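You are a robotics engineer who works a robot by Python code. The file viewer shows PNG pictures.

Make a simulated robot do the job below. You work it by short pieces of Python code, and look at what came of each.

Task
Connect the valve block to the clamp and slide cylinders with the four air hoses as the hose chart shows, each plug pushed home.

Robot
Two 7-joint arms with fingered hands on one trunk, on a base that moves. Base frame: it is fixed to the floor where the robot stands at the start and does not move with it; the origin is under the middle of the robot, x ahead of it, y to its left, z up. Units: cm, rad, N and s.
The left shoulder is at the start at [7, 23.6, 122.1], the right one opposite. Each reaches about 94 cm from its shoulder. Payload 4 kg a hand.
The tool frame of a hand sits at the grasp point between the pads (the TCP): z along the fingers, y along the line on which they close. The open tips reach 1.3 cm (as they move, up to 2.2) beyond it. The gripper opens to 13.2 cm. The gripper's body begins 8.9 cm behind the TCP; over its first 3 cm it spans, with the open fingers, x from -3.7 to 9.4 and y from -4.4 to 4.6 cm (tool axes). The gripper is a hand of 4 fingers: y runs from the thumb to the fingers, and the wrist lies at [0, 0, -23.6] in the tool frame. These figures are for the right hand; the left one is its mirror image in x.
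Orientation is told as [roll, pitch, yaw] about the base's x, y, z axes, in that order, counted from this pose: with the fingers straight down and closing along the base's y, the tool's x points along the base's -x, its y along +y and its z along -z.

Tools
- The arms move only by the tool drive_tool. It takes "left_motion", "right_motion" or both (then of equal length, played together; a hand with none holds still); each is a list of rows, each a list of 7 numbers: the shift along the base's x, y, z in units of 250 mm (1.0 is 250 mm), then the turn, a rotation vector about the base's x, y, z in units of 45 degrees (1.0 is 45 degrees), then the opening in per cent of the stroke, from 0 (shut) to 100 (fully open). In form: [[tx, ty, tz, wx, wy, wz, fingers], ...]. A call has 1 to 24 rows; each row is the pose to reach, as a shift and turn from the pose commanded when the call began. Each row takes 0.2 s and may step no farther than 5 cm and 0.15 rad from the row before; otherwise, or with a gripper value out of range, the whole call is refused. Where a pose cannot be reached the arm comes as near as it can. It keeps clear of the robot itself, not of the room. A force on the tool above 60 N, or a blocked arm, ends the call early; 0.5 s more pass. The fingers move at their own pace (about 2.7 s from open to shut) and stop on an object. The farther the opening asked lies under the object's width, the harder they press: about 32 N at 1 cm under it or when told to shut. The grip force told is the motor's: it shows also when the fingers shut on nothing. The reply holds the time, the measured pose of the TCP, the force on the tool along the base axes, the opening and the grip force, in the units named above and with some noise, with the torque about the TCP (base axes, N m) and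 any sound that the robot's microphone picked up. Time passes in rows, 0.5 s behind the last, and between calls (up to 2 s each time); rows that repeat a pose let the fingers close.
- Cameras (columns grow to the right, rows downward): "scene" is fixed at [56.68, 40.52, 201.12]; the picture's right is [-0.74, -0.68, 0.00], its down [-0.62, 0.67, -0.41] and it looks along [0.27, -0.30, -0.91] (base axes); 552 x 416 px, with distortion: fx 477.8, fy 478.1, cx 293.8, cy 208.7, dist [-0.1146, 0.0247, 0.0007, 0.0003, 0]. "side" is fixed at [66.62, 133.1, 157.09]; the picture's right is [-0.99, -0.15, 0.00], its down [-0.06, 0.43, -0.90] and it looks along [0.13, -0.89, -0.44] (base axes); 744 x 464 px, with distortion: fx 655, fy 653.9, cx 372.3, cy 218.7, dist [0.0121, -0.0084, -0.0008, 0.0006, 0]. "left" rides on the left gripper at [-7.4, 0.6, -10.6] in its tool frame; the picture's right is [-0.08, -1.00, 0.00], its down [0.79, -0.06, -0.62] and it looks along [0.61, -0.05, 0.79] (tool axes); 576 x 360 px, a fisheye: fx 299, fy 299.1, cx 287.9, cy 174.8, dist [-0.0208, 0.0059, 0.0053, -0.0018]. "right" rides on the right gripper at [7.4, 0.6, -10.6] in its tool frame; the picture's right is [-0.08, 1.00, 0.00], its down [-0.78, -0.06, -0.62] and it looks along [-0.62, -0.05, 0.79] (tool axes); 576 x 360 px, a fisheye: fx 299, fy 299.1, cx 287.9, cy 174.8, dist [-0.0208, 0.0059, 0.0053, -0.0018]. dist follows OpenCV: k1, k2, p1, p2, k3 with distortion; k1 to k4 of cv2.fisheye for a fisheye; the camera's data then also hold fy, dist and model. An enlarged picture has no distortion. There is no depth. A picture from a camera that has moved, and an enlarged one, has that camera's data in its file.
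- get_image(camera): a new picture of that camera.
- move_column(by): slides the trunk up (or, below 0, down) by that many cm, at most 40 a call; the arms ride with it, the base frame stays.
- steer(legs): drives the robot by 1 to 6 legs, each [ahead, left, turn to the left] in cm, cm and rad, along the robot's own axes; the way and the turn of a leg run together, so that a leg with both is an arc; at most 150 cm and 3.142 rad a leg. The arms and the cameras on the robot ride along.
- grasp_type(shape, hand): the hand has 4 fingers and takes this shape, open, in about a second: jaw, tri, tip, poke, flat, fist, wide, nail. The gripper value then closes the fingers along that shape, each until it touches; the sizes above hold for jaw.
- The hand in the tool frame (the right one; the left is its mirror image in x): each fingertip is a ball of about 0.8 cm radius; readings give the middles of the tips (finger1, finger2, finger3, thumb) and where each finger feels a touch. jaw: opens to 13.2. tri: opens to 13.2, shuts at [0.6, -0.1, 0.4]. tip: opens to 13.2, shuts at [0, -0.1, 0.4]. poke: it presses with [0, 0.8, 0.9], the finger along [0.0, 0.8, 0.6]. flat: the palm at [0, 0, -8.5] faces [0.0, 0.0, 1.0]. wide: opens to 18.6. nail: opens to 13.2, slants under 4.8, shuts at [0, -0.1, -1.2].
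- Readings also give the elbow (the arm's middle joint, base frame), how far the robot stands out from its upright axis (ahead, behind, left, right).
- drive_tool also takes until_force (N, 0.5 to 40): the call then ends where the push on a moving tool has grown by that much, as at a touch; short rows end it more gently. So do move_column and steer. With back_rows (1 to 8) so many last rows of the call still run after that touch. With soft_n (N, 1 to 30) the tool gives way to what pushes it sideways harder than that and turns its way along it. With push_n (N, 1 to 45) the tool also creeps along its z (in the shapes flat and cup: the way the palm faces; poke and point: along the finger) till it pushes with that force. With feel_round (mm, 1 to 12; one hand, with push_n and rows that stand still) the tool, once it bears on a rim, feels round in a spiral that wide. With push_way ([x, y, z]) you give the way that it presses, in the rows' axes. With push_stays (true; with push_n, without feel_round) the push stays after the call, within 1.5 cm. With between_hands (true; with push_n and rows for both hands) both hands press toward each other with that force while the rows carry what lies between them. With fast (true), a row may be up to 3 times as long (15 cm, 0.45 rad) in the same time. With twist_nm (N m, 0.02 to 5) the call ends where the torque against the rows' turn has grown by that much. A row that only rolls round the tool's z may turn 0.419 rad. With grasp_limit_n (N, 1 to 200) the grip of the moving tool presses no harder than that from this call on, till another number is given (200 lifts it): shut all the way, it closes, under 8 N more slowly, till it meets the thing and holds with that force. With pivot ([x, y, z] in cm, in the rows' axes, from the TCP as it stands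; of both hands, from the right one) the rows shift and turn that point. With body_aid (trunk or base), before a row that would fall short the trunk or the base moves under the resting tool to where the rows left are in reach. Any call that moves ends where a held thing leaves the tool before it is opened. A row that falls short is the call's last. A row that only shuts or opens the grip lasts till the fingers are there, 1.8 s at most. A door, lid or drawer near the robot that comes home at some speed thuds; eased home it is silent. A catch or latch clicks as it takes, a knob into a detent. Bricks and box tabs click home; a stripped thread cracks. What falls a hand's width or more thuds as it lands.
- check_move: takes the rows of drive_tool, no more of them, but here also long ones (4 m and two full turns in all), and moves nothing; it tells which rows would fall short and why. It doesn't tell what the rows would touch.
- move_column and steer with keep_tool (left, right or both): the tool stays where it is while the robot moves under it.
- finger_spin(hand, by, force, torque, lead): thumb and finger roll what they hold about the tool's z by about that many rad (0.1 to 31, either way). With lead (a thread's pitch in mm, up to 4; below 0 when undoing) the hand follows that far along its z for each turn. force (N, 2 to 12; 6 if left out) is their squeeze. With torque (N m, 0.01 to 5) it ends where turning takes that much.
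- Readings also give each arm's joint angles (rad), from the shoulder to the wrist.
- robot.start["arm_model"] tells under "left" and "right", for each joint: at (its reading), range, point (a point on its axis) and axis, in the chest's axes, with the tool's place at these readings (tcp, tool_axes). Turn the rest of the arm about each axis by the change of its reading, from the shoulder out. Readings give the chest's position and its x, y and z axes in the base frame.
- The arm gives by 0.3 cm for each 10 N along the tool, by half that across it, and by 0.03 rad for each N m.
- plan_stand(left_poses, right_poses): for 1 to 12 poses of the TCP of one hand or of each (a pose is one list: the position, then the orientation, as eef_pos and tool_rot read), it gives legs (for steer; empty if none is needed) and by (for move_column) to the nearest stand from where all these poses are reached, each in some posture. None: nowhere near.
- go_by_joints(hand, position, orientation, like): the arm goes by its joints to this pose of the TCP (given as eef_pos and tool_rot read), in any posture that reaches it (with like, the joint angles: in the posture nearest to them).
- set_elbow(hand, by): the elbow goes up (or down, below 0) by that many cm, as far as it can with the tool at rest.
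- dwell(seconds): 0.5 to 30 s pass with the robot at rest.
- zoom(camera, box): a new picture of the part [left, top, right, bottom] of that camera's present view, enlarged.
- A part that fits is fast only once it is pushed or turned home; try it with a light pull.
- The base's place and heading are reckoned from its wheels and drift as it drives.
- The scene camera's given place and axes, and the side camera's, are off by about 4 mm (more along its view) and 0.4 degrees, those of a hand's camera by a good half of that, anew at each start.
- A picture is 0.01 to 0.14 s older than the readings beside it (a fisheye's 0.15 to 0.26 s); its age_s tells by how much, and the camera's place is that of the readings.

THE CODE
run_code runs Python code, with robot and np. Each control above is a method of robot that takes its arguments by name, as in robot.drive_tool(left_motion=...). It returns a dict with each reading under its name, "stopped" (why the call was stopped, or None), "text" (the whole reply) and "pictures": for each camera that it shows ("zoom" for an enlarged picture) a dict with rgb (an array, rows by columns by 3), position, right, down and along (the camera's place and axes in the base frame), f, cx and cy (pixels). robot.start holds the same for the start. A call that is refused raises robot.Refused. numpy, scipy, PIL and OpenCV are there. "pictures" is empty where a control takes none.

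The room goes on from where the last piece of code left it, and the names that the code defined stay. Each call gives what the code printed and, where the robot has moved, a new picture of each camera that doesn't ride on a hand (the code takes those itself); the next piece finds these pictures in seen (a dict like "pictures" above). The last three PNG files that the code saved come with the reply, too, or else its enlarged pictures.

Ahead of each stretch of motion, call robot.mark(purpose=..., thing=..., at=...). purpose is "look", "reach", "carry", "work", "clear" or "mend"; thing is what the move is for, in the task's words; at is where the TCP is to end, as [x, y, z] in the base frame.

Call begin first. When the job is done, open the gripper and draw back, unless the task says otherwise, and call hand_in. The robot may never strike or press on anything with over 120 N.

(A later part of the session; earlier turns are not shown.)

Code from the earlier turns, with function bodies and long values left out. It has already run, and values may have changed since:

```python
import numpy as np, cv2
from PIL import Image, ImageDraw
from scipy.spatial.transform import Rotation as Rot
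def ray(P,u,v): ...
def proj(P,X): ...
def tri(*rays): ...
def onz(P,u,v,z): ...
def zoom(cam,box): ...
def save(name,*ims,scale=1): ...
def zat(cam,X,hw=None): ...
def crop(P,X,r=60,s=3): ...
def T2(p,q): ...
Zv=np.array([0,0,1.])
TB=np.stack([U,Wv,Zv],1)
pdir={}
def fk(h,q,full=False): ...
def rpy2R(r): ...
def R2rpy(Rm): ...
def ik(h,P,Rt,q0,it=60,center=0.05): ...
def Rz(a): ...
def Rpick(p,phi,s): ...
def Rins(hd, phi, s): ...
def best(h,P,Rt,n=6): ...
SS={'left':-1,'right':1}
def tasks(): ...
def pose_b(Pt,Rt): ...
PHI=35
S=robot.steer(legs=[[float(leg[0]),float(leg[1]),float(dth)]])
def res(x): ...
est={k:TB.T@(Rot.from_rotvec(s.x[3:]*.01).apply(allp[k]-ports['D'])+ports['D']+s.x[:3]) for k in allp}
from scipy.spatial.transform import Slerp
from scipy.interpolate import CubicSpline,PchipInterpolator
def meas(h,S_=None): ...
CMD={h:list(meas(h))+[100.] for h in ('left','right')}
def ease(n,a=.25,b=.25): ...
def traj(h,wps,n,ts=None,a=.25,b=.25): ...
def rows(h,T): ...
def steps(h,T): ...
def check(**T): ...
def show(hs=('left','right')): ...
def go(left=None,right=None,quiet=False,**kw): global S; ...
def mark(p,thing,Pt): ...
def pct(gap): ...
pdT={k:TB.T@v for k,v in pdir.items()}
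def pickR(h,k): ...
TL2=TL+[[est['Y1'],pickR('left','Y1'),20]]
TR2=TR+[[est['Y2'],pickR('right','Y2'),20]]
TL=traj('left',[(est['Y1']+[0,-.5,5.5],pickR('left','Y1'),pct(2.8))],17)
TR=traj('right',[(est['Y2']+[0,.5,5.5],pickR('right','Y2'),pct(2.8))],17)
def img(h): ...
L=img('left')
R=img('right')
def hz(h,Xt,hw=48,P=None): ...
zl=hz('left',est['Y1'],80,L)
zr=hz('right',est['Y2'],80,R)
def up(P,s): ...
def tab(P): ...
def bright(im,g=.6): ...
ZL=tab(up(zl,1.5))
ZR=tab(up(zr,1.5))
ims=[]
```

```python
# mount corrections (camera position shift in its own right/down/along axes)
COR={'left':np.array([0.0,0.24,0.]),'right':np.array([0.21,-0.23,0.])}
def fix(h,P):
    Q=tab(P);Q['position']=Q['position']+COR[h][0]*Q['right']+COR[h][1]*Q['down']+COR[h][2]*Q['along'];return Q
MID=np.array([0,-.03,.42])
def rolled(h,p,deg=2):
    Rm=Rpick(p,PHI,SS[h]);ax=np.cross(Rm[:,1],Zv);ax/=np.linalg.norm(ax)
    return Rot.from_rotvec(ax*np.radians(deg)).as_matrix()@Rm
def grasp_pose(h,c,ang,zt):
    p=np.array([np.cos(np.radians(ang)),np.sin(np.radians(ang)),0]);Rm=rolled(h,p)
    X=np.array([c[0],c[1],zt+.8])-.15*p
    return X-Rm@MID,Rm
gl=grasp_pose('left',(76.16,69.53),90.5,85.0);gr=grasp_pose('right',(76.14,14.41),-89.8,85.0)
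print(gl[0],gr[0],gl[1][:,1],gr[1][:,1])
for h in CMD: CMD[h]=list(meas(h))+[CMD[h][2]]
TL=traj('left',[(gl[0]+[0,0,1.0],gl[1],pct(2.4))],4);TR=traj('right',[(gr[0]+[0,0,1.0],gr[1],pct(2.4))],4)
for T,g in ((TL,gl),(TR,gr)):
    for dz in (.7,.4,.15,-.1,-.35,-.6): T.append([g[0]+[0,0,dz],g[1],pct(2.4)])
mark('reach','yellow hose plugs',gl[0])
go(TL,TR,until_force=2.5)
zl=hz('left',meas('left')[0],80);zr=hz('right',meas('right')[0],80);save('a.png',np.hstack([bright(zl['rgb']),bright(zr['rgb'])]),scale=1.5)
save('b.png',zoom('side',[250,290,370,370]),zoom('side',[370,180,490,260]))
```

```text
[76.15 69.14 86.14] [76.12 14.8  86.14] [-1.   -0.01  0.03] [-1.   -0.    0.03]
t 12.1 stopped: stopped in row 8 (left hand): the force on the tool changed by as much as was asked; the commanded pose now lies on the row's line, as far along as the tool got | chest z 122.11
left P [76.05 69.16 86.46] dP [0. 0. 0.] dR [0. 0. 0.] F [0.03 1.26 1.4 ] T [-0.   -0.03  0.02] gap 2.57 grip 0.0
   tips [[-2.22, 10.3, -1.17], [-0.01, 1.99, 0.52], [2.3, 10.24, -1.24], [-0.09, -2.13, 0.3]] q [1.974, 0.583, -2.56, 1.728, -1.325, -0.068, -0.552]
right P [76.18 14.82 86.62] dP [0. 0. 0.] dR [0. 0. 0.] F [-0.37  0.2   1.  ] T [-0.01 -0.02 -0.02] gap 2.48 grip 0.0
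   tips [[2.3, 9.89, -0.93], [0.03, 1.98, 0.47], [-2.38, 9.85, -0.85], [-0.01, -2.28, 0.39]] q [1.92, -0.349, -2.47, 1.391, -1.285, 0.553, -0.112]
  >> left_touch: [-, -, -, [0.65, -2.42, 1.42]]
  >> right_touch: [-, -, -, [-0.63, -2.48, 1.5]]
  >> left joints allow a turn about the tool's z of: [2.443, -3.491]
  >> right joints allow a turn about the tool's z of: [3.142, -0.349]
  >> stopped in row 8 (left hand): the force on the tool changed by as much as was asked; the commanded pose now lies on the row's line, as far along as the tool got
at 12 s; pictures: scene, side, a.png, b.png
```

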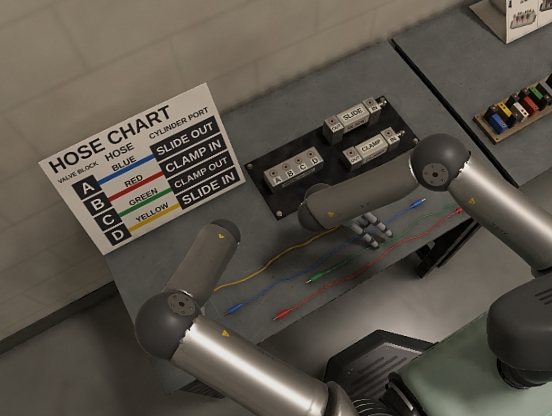

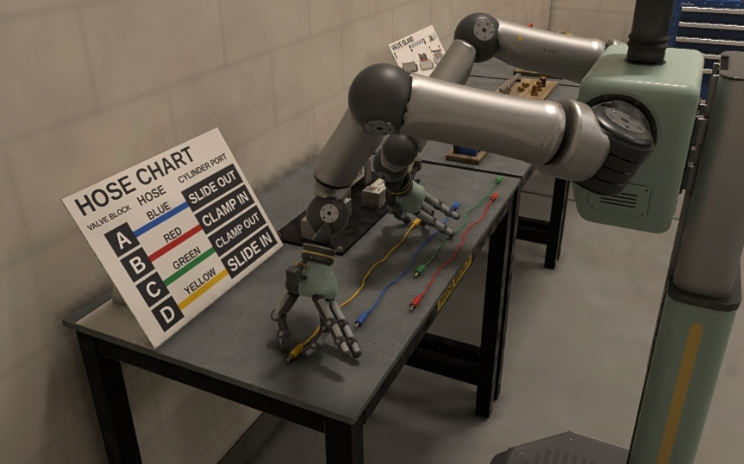

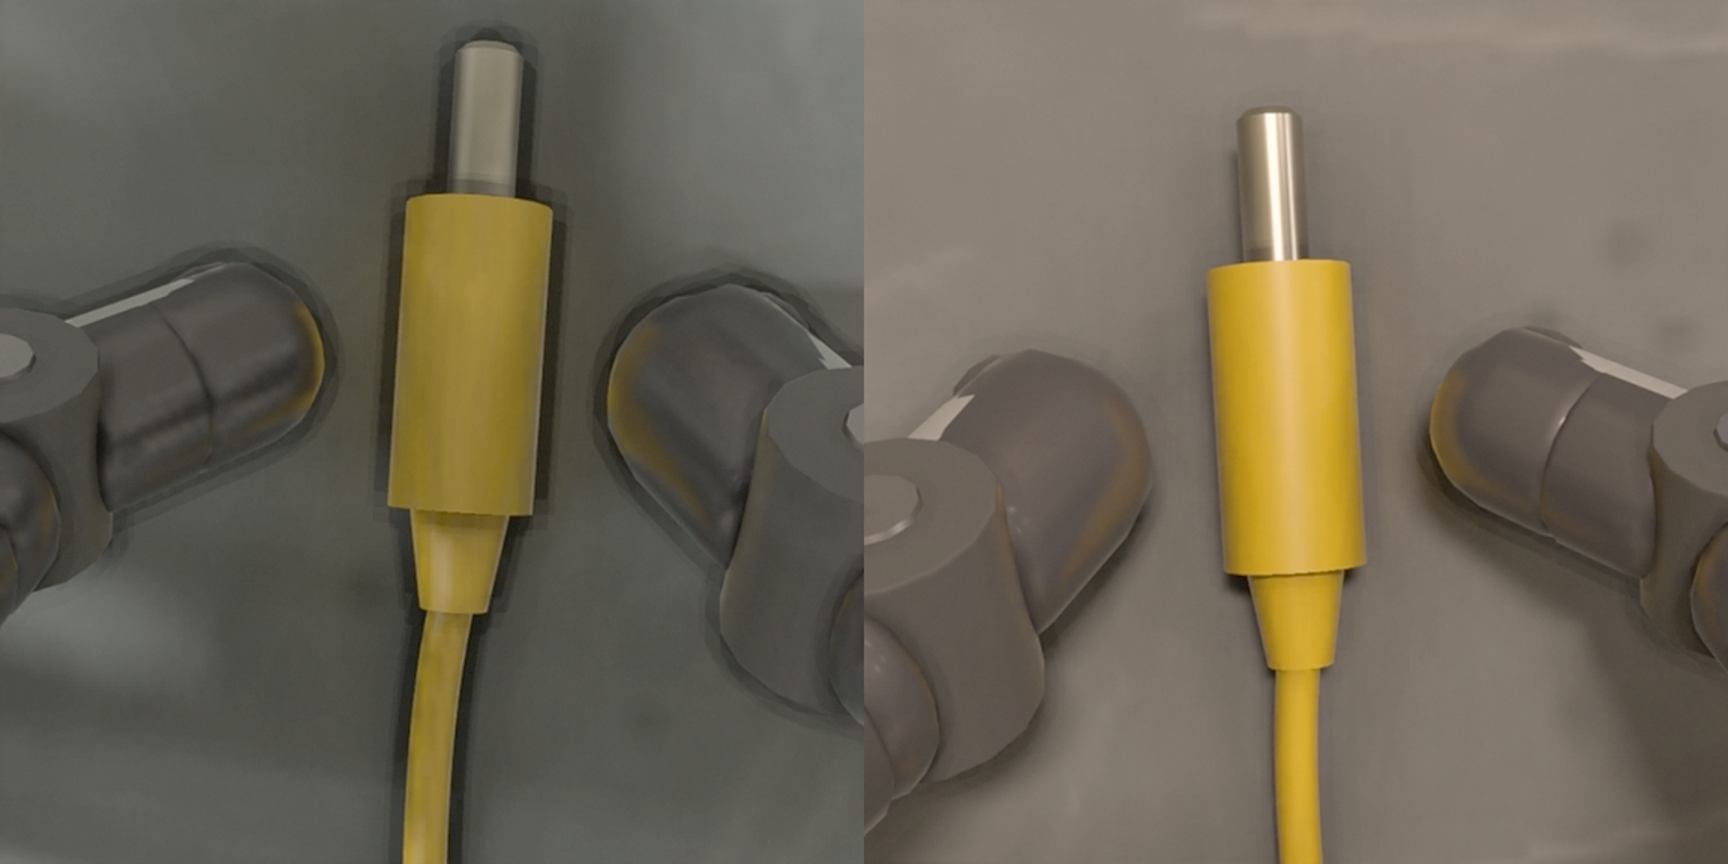

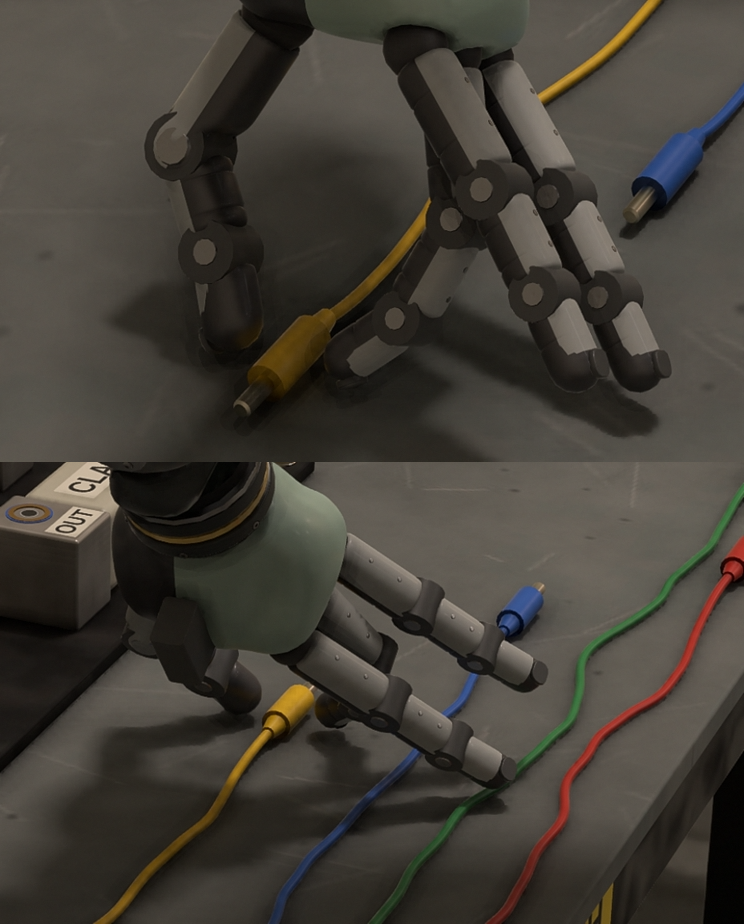

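```python
ZT=84.95
pl_=np.array([np.cos(np.radians(90.5)),np.sin(np.radians(90.5)),0])
Rl=rolled('left',pl_,0.3)
TL=[[CMD['left'][0]+[0,0,-.15],Rl,pct(2.3)]];TR=[[CMD['right'][0]+[0,0,-.25],CMD['right'][1],pct(2.3)]]
for T in (TL,TR):
    T+=[[T[0][0],T[0][1],0.]]*2
go(TL,TR)
zl=hz('left',meas('left')[0],80);zr=hz('right',meas('right')[0],80);save('a.png',np.hstack([bright(zl['rgb']),bright(zr['rgb'])]),scale=1.5)
save('b.png',bright(zoom('side',[250,300,350,370])['rgb']),bright(zoom('side',[370,180,470,250])['rgb']))
```

```text
t 13.5 stopped: None | chest z 122.1
left P [76.14 69.08 86.73] dP [ 0.1  -0.07  0.42] dR [-0.17  0.26  0.22] F [-0.9   0.56  7.6 ] T [-0.01  0.16  0.01] gap 1.3 grip 31.4
   tips [[-2.35, 8.28, 0.16], [0.06, 0.74, 0.17], [2.25, 8.98, -0.22], [-0.02, -0.85, -0.09]] q [1.981, 0.597, -2.559, 1.745, -1.319, -0.084, -0.531]
right P [76.11 14.75 86.6 ] dP [-0.07 -0.07  0.23] dR [-0.02  0.47 -0.15] F [ 0.05 -0.51  6.8 ] T [0.09 0.33 0.  ] gap 1.52 grip 32.1
   tips [[2.35, 8.48, 0.09], [0.06, 0.82, 0.18], [-2.33, 9.14, -0.38], [-0.05, -1.07, -0.01]] q [1.915, -0.351, -2.475, 1.379, -1.285, 0.562, -0.124]
  >> left_mean force: [-0.69, 0.71, 5.52]
  >> left_touch: [-, [0.4, 0.39, 0.95], [2.74, 9.05, 0.42], [0.23, -0.57, 0.59]]
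  >> right_mean force: [-0.16, 0.08, 4.78]
  >> right_touch: [-, [-0.08, 0.49, 0.57], -, [-0.19, -0.5, 0.3]]
  >> left joints allow a turn about the tool's z of: [2.443, -3.491]
  >> right joints allow a turn about the tool's z of: [3.142, -0.349]
at 13 s; pictures: scene, side, a.png, b.png
```

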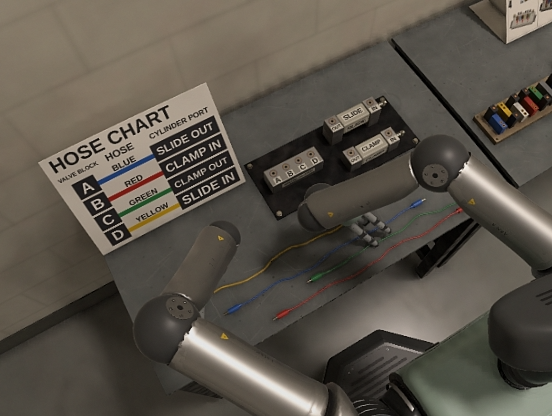

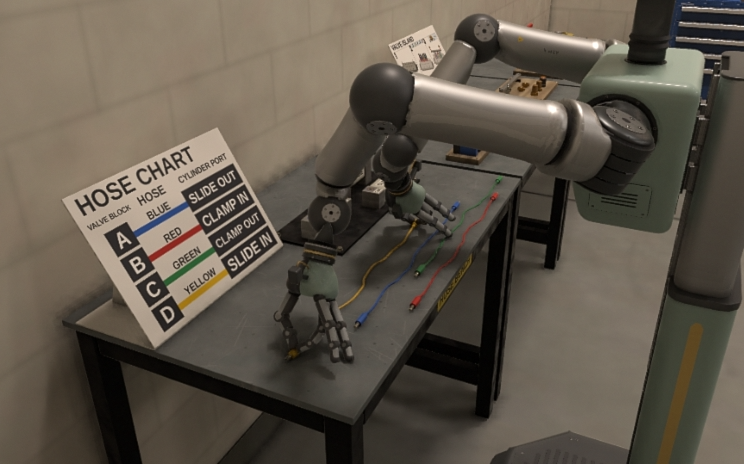

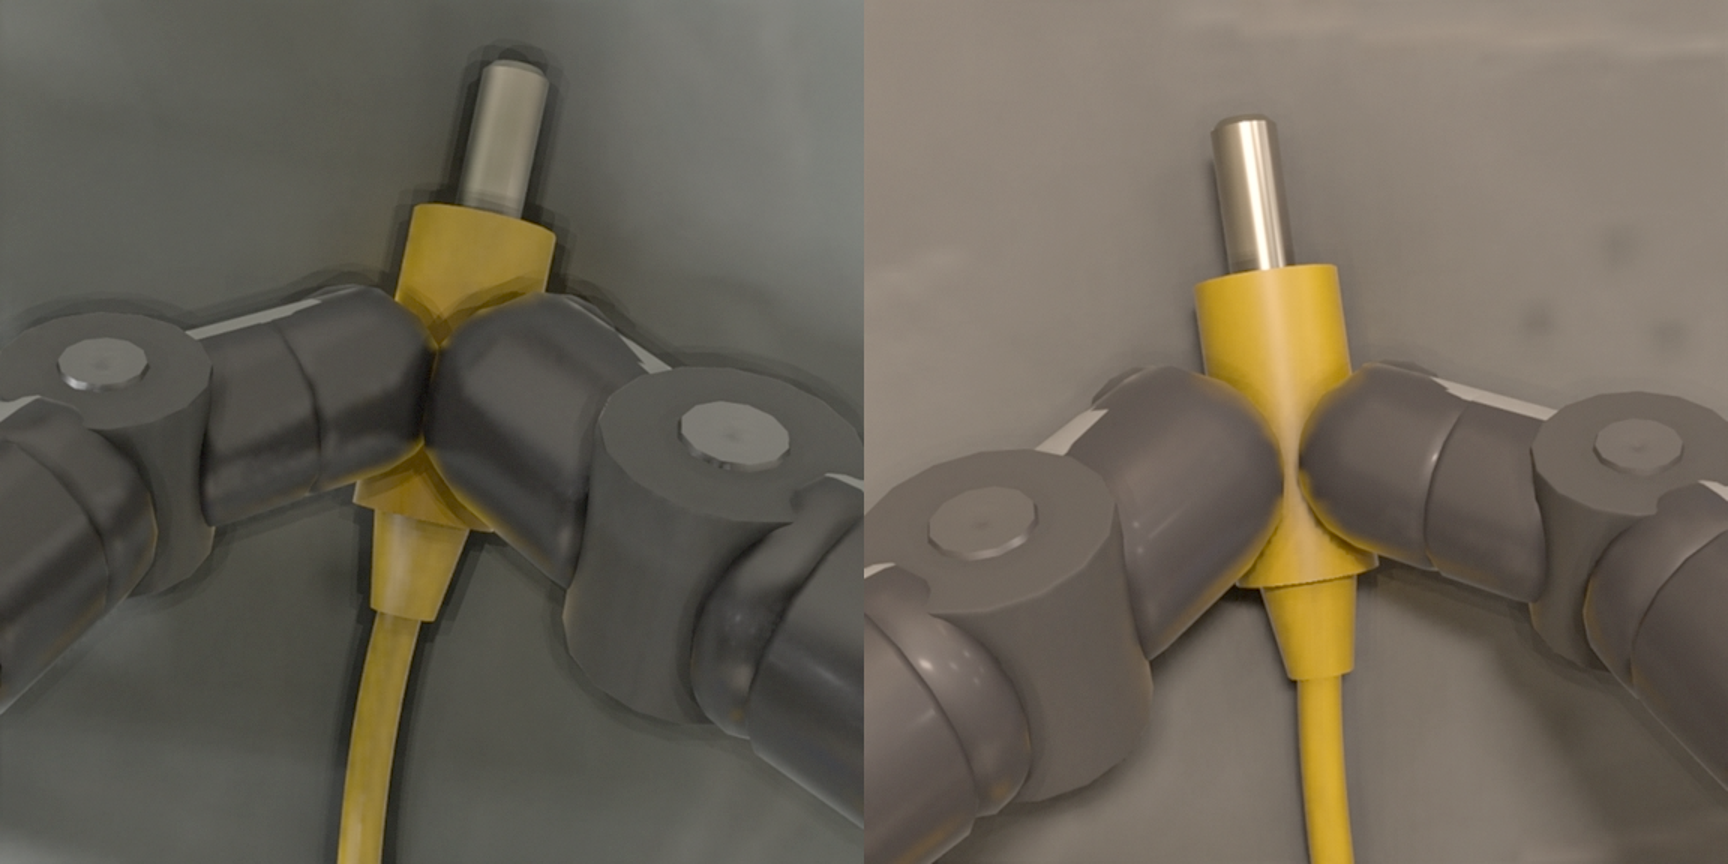

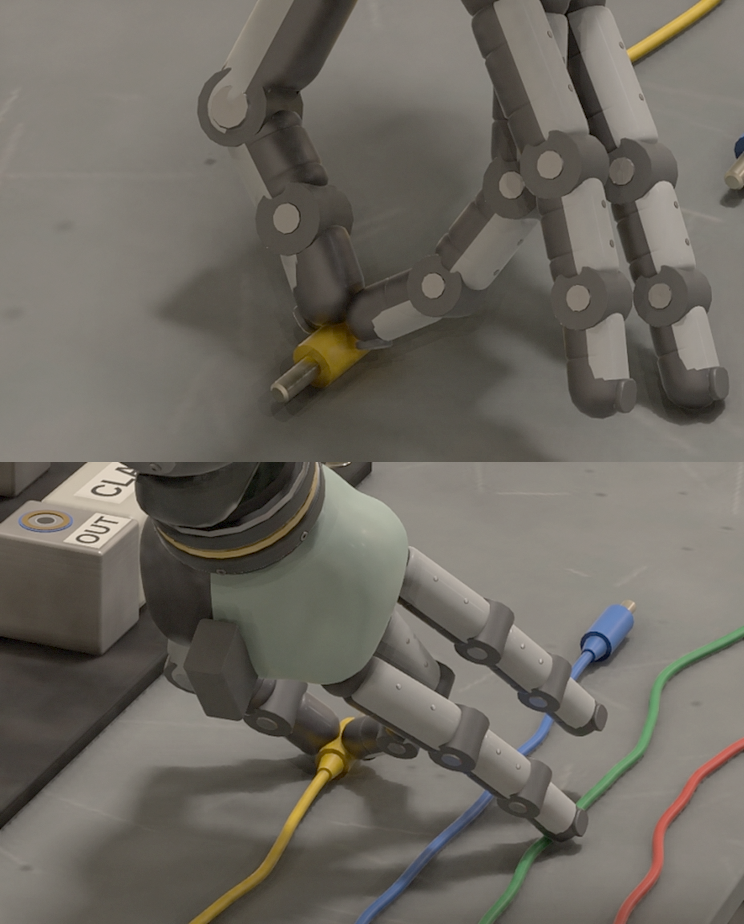

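```python
mark('mend','yellow hose plugs',CMD['left'][0])
def hold(h,g,n=1): return [[CMD[h][0],CMD[h][1],g]]*n
go(hold('left',pct(2.2),2),hold('right',pct(2.2),2))
go(hold('left',0,3),hold('right',0,3),grasp_limit_n=6)
def pics2(name='a.png',hw=80):
    global zl,zr
    zl=hz('left',meas('left')[0],hw);zr=hz('right',meas('right')[0],hw);save(name,np.hstack([bright(zl['rgb']),bright(zr['rgb'])]),scale=1.5)
pics2()
save('b.png',bright(zoom('side',[250,300,350,370])['rgb']),bright(zoom('side',[370,180,470,250])['rgb']))
```

```text
t 15.3 stopped: None | chest z 122.12
left P [76.18 69.1  86.73] dP [ 0.13 -0.05  0.42] dR [-0.34  0.12  0.18] F [-0.46  0.49  0.5 ] T [ 0.01  0.   -0.04] gap 2.24 grip 0.1
   tips [[-2.32, 10.16, -1.24], [0.05, 1.95, 0.47], [2.33, 9.84, -0.76], [-0.04, -1.97, 0.49]] q [1.983, 0.599, -2.559, 1.749, -1.319, -0.086, -0.527]
right P [76.13 14.87 86.69] dP [-0.05  0.05  0.32] dR [-0.07  0.37  0.03] F [-2.32  1.07  5.1 ] T [-0.04 -0.07 -0.03] gap 2.34 grip 0.1
   tips [[2.33, 10.22, -1.22], [-0.05, 1.9, 0.48], [-2.35, 9.9, -0.88], [-0.03, -2.1, 0.4]] q [1.918, -0.351, -2.471, 1.382, -1.286, 0.562, -0.12]
  >> left_mean force: [-0.16, -0.18, 1.13]
  >> right_mean force: [0.03, 0.22, 6.16]
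  >> right_touch: [-, -, -, [-0.64, -2.37, 1.5]]
  >> left joints allow a turn about the tool's z of: [2.443, -3.491]
  >> right joints allow a turn about the tool's z of: [3.142, -0.349]
t 17.2 stopped: None | chest z 122.12
left P [76.05 69.24 86.85] dP [0.01 0.09 0.54] dR [-0.34  0.17  0.09] F [-0.79 -0.14  2.6 ] T [ 0.01  0.07 -0.02] gap 0.44 grip 5.0
   tips [[-2.33, 9.04, -0.36], [0.0, 0.99, 0.49], [2.25, 8.93, -0.2], [0.03, -1.17, 0.42]] q [1.984, 0.599, -2.557, 1.749, -1.321, -0.084, -0.529]
right P [76.19 14.84 86.67] dP [0.02 0.02 0.3 ] dR [ 0.04  0.57 -0.05] F [0.91 1.12 3.5 ] T [ 0.04  0.11 -0.04] gap 0.65 grip 5.8
   tips [[2.27, 8.83, -0.22], [-0.07, 1.0, 0.5], [-2.32, 9.03, -0.17], [-0.01, -1.33, 0.27]] q [1.916, -0.351, -2.473, 1.381, -1.286, 0.564, -0.124]
  >> left_mean force: [-0.04, 0.14, 0.78]
  >> left_touch: [-, [0.3, 0.49, 0.77], [2.7, 9.01, 0.45], [0.17, -0.6, 0.79]]
  >> right_mean force: [0.77, -0.14, 4.02]
  >> right_touch: [-, [-0.09, 0.46, 0.76], -, [-0.2, -0.88, 0.78]]
  >> left joints allow a turn about the tool's z of: [2.443, -3.491]
  >> right joints allow a turn about the tool's z of: [3.142, -0.349]
at 17 s; pictures: scene, side, a.png, b.png
```

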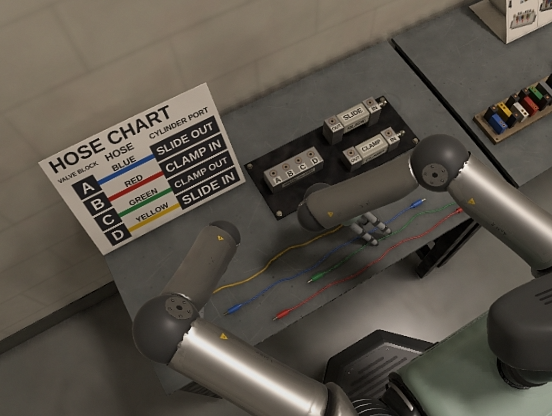

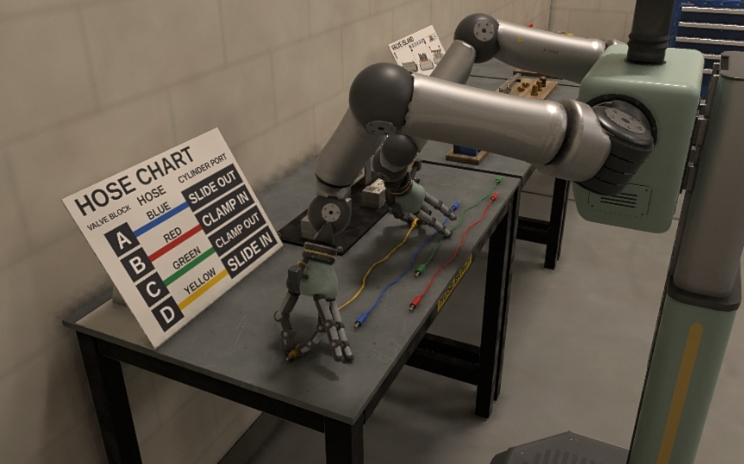

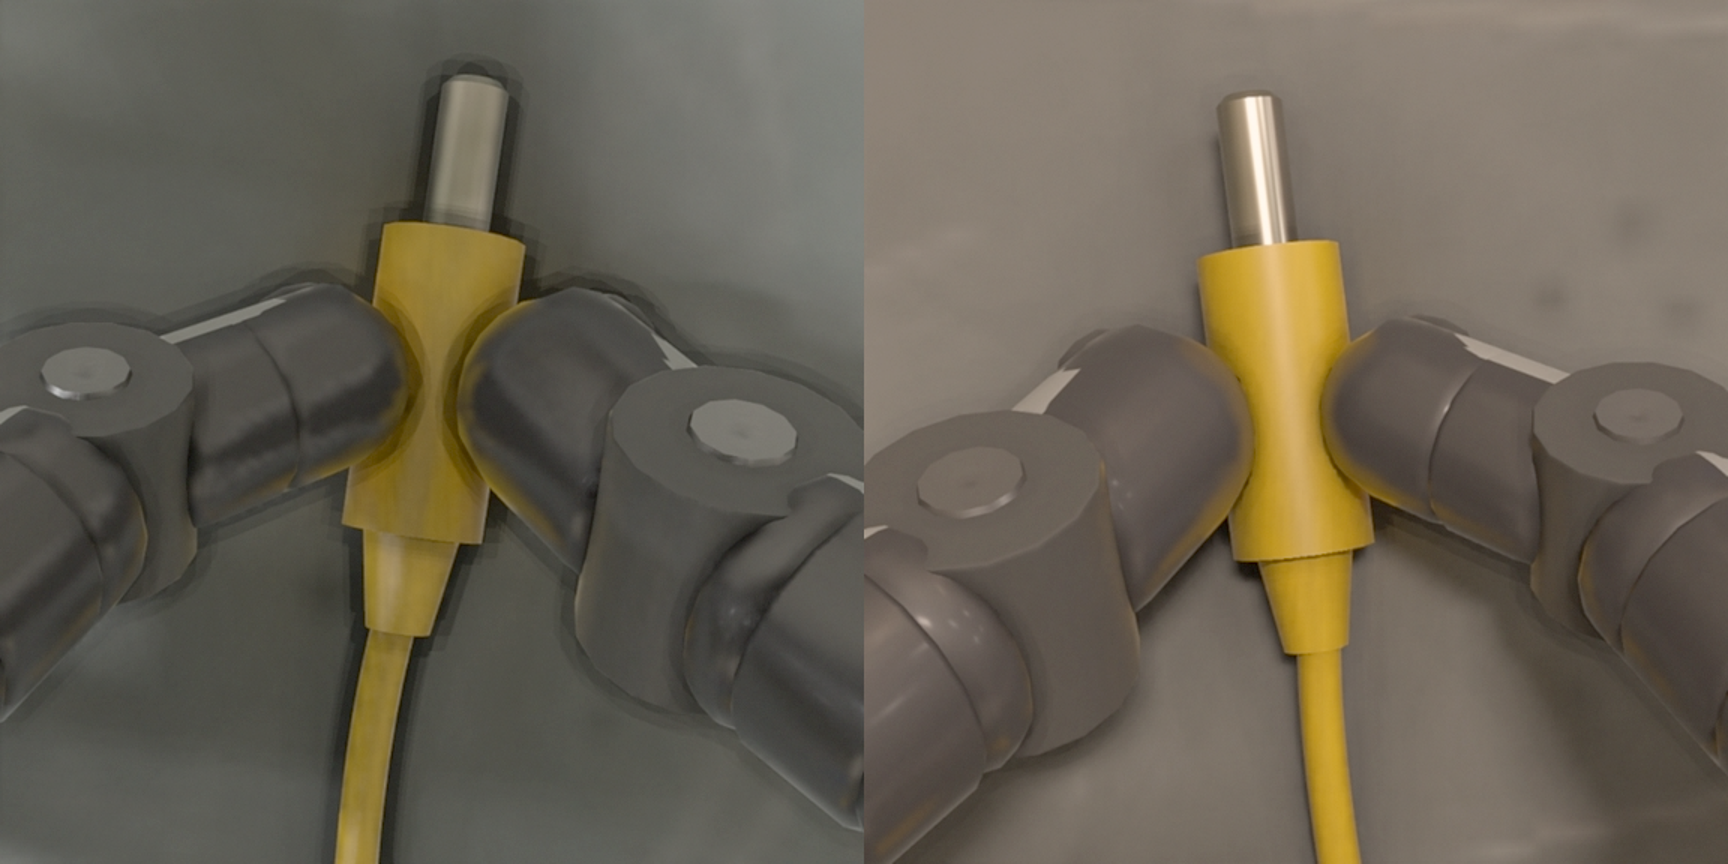

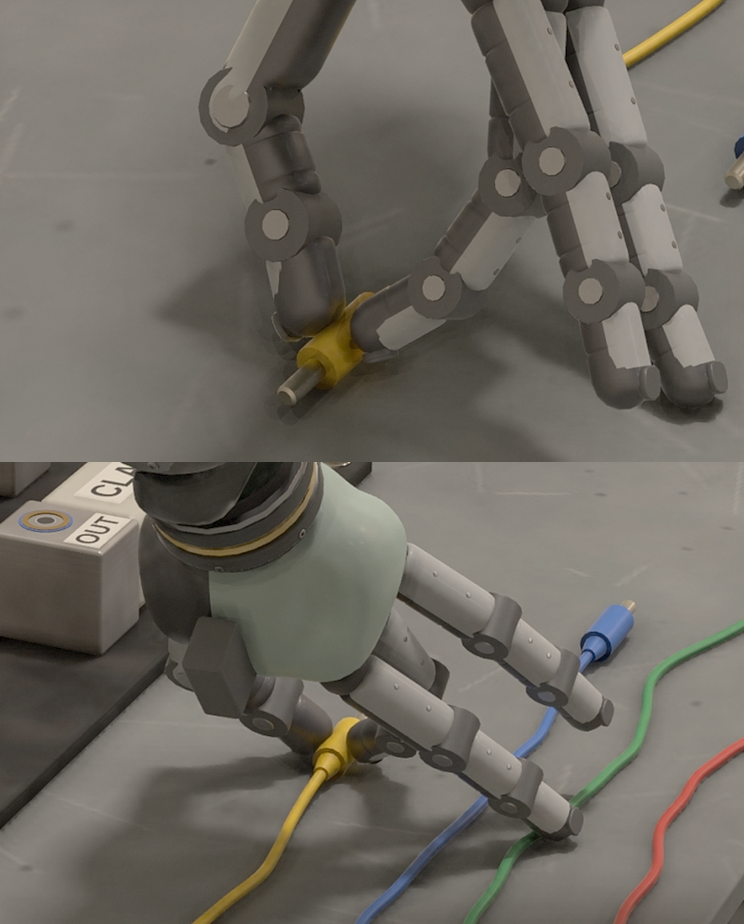

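```python
for h in CMD: CMD[h]=list(meas(h))+[0.]
TL=[[CMD['left'][0]+[0,0,dz],CMD['left'][1],0] for dz in (.3,.7,1.2,1.7,2.)];TR=[[CMD['right'][0]+[0,0,dz],CMD['right'][1],0] for dz in (.3,.7,1.2,1.7,2.)]
go(TL,TR)
pics2()
save('b.png',bright(zoom('side',[250,300,350,370])['rgb']),bright(zoom('side',[370,180,470,250])['rgb']))
```

```text
t 18.6 stopped: stopped in row 5 (left hand): the held thing left the tool; the commanded pose is now the measured one | chest z 122.15
left P [76.12 69.23 87.66] dP [0. 0. 0.] dR [0. 0. 0.] F [ 0.25 -0.13  0.1 ] T [-0.    0.04 -0.02] gap 0.0 grip 3.6
   tips [[-2.3, 10.31, -1.18], [0.01, 0.6, 0.55], [2.3, 10.24, -1.16], [-0.03, -0.95, 0.41]] q [2.005, 0.607, -2.552, 1.761, -1.337, -0.077, -0.534]
right P [76.02 14.87 87.66] dP [0. 0. 0.] dR [0. 0. 0.] F [-0.4  -0.75 -0.5 ] T [-0.   -0.02  0.  ] gap 0.62 grip 3.3
   tips [[2.32, 9.06, -0.17], [-0.07, 1.0, 0.5], [-2.32, 9.03, -0.17], [0.0, -1.44, 0.45]] q [1.939, -0.349, -2.459, 1.391, -1.3, 0.574, -0.129]
  >> right_touch: [-, [-0.25, 0.36, 0.73], -, [-0.26, -0.65, 0.69]]
  >> left joints allow a turn about the tool's z of: [2.443, -3.491]
  >> right joints allow a turn about the tool's z of: [3.142, -0.349]
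  >> stopped in row 5 (left hand): the held thing left the tool; the commanded pose is now the measured one
at 19 s; pictures: scene, side, a.png, b.png
```

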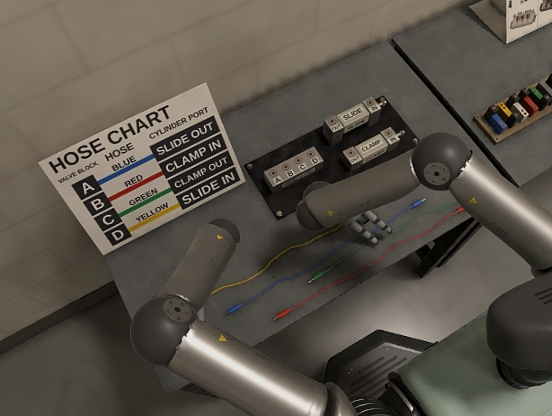

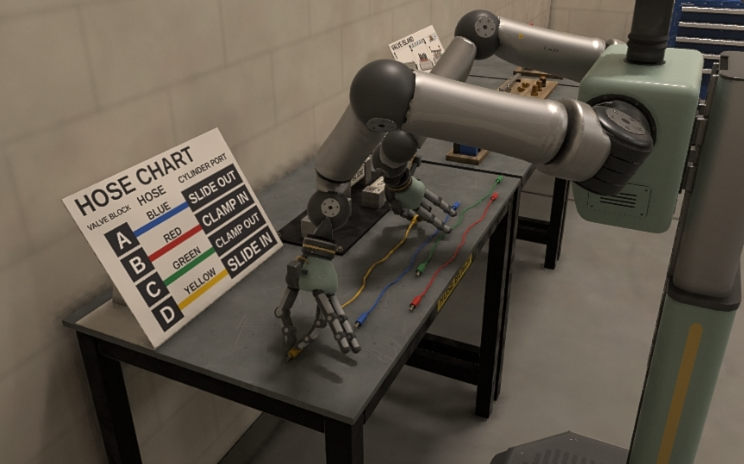

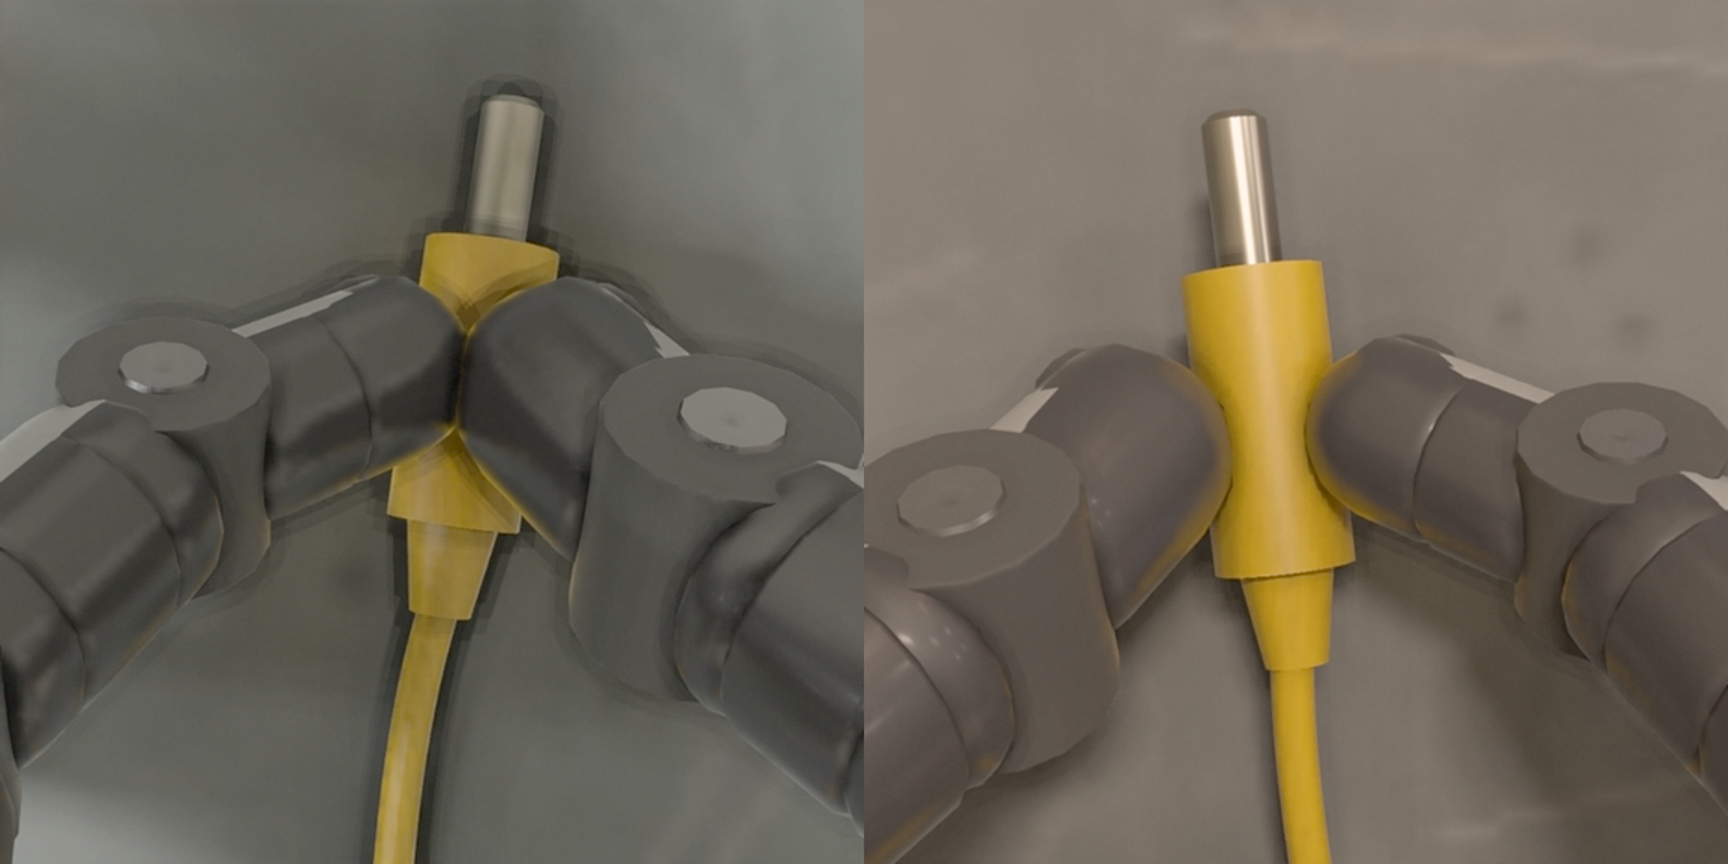

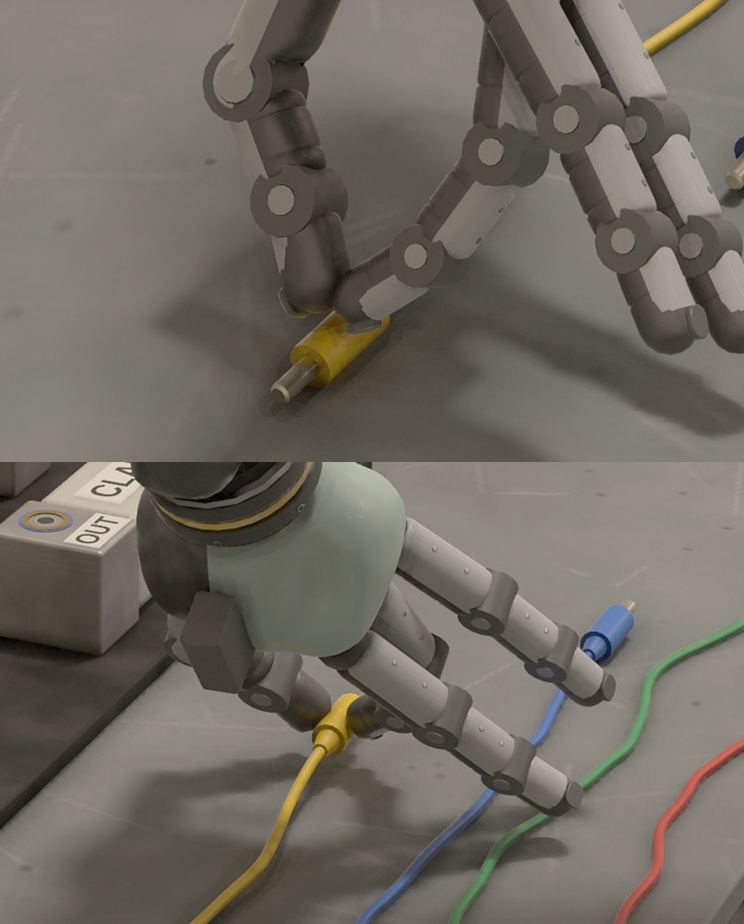

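```python
mark('mend','yellow hose, left plug',CMD['left'][0]+[0,0,1.8])
go(traj('left',[(CMD['left'][0]+[0,0,1.8],None,0)],2),quiet=True)
S=robot.grasp_type(shape='nail',hand='left');CMD['left'][2]=100.
show(['left'])
go(hold('left',pct(2.5),2));show(['right'])
pics2()
save('b.png',bright(zoom('side',[250,290,360,365])['rgb']),bright(zoom('side',[370,180,470,250])['rgb']))
```

```text
t 20.7 stopped: None | chest z 122.15
left P [76.14 69.12 89.53] dP [ 0.02 -0.11  0.07] dR [ 0.   -0.05  0.08] F [ 0.11 -0.7   0.1 ] T [0.01 0.   0.  ] gap 13.14 grip 0.0
   tips [[-2.32, 9.78, -0.8], [-0.04, 6.94, 0.66], [2.27, 9.75, -0.81], [-0.06, -7.06, 0.62]] q [2.044, 0.616, -2.545, 1.777, -1.365, -0.058, -0.545]
  >> right_touch: [-, [-0.22, 0.42, 0.73], -, [-0.11, -0.67, 0.65]]
t 23.6 stopped: None | chest z 122.15
left P [76.15 69.13 89.53] dP [ 0.03 -0.11  0.07] dR [ 0.   -0.05  0.08] F [-0.82  0.27  0.6 ] T [0.01 0.01 0.01] gap 2.51 grip 0.1
   tips [[-2.39, 9.9, -0.87], [-0.05, 1.99, -1.15], [2.28, 10.13, -1.13], [0.01, -2.3, -1.31]] q [2.044, 0.616, -2.545, 1.777, -1.365, -0.058, -0.545]
  >> left_mean force: [0.08, 0.19, -0.09]
  >> right_mean force: [0.02, 0.14, -0.1]
  >> right_touch: [-, [-0.25, 0.55, 0.76], -, [-0.2, -0.61, 0.67]]
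  >> left joints allow a turn about the tool's z of: [2.443, -3.491]
t 23.6 stopped: None | chest z 122.15
right P [76.14 14.81 87.7 ] dP [ 0.12 -0.06  0.04] dR [-0.    0.05 -0.03] F [-0.69  0.21 -0.1 ] T [-0.03  0.    0.  ] gap 0.48 grip 2.9
   tips [[2.25, 8.97, -0.32], [-0.04, 1.12, 0.56], [-2.27, 9.35, -0.43], [-0.05, -1.31, 0.41]] q [1.941, -0.347, -2.459, 1.393, -1.3, 0.572, -0.129]
  >> left_mean force: [0.08, 0.19, -0.09]
  >> right_mean force: [0.02, 0.14, -0.1]
  >> right_touch: [-, [-0.25, 0.55, 0.76], -, [-0.2, -0.61, 0.67]]
  >> left joints allow a turn about the tool's z of: [2.443, -3.491]
at 24 s; pictures: scene, side, a.png, b.png
```

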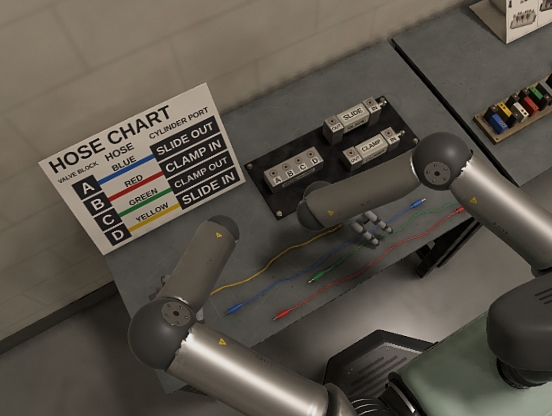

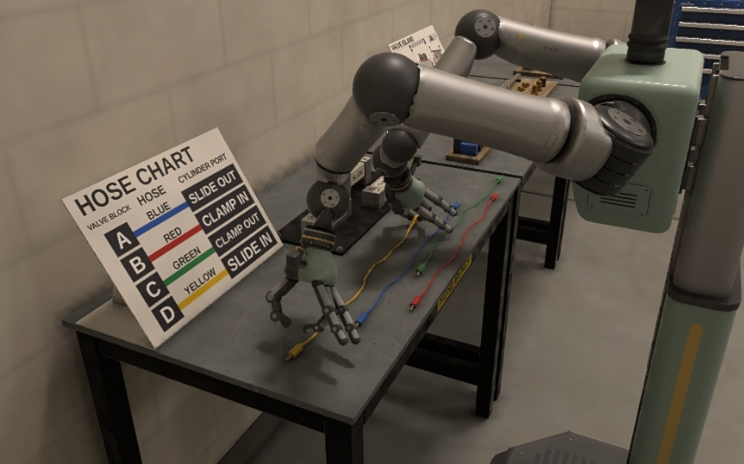

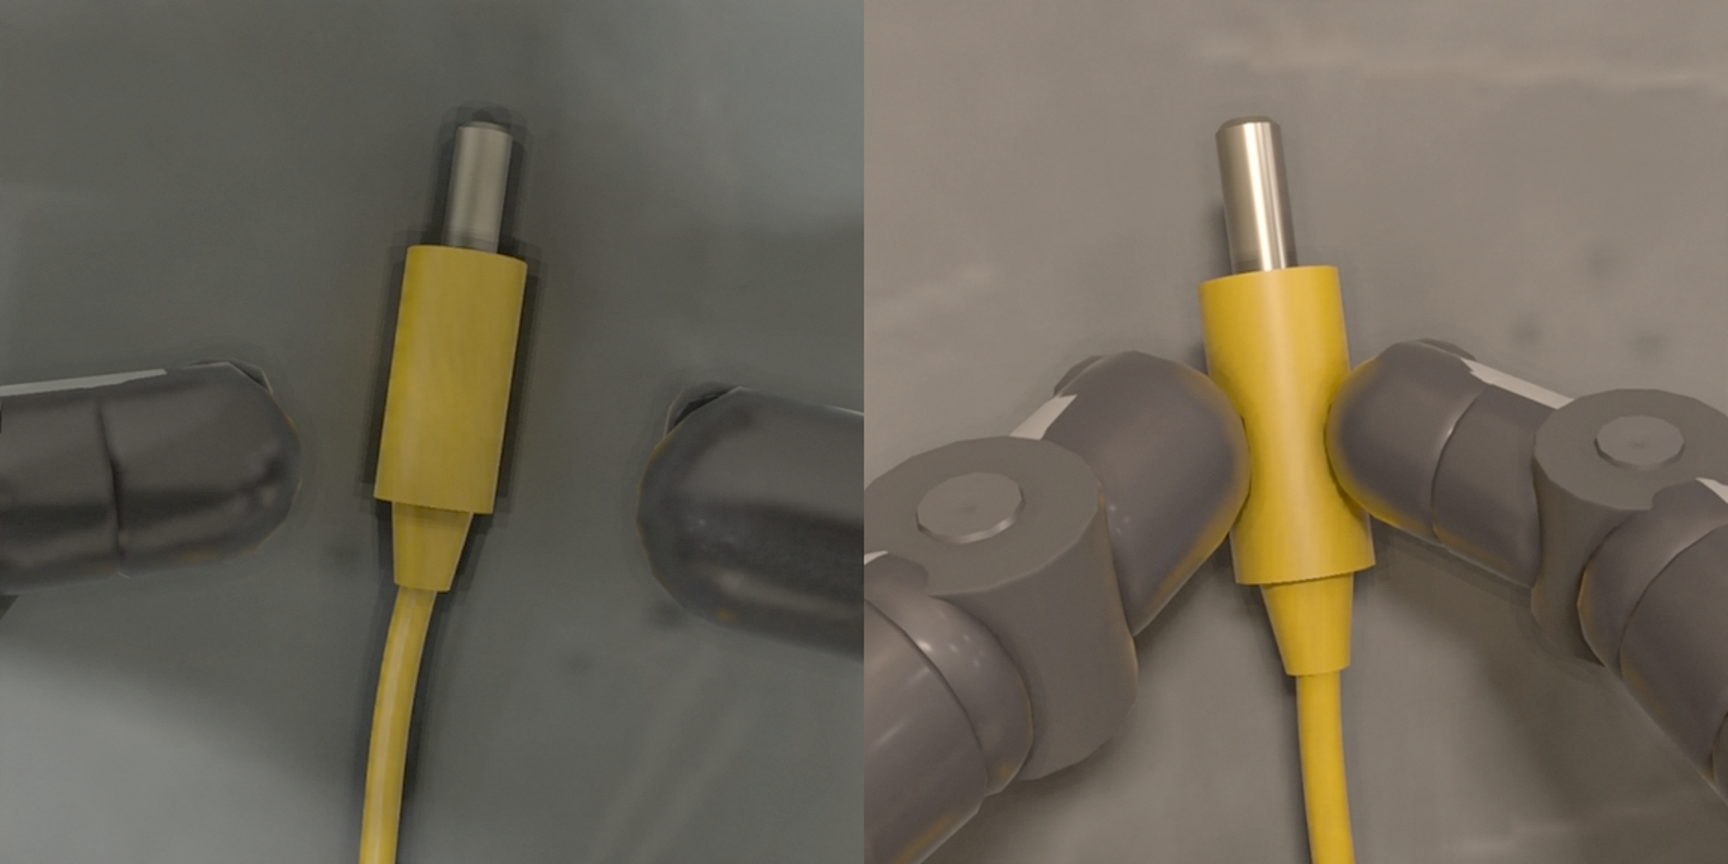

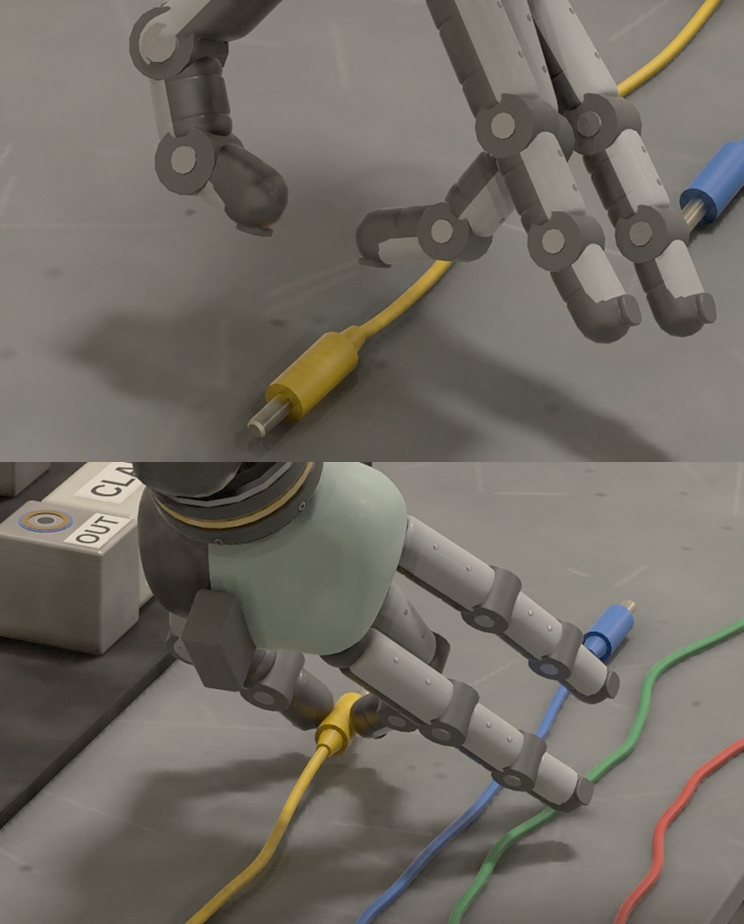

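```python
ZT=85.0
Q=fix('left',up(zl,1.5));X=np.array([onz(Q,*c,85.65) for c in [(408,246),(527,262),(375,498),(490,514)]]);d=X[:2].mean(0)-X[2:].mean(0)
c=X.mean(0);ang=np.degrees(np.arctan2(d[1],d[0]));print(c,np.linalg.norm(d),ang)
NM=np.array([0,-.12,-1.22])
def nail_pose(h,c,ang,roll=4,back=.35,hb=1.22):
    p=np.array([np.cos(np.radians(ang)),np.sin(np.radians(ang)),0]);Rm=rolled(h,p,roll)
    X=np.array([c[0],c[1],ZT+hb])-back*p
    return X-Rm@NM,Rm
g=nail_pose('left',c,ang);print(g[0])
TL=traj('left',[(g[0]+[0,0,1.6],g[1],pct(2.5))],3)+[[g[0]+[0,0,dz],g[1],pct(2.5)] for dz in (1.1,.7,.4,.2,0,-.15)]
mark('mend','yellow hose, left plug',g[0])
go(TL,until_force=6)
pics2()
save('b.png',bright(zoom('side',[250,300,360,372])['rgb']))
```

```text
[76.4  69.5  85.65] 2.7513473230250503 86.36211574429439
[76.23 69.86 85.23]
t 26.3 stopped: None | chest z 122.15
left P [76.38 69.69 85.15] dP [ 0.14 -0.18  0.07] dR [-0.02 -0.05 -0.04] F [ 1.13 -0.28  1.7 ] T [-0.04  0.1   0.04] gap 2.51 grip 0.0
   tips [[-2.33, 9.99, -0.97], [-0.05, 1.99, -1.15], [2.29, 10.27, -1.26], [0.02, -2.24, -1.19]] q [1.943, 0.593, -2.564, 1.71, -1.302, -0.099, -0.635]
  >> left_touch: [-, -, [2.77, 10.29, -0.82], [0.61, -2.37, -0.29]]
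  >> right_touch: [-, [-0.11, 0.44, 0.8], -, [-0.15, -0.59, 0.68]]
  >> left joints allow a turn about the tool's z of: [2.269, -3.665]
at 26 s; pictures: scene, side, a.png, b.png
```

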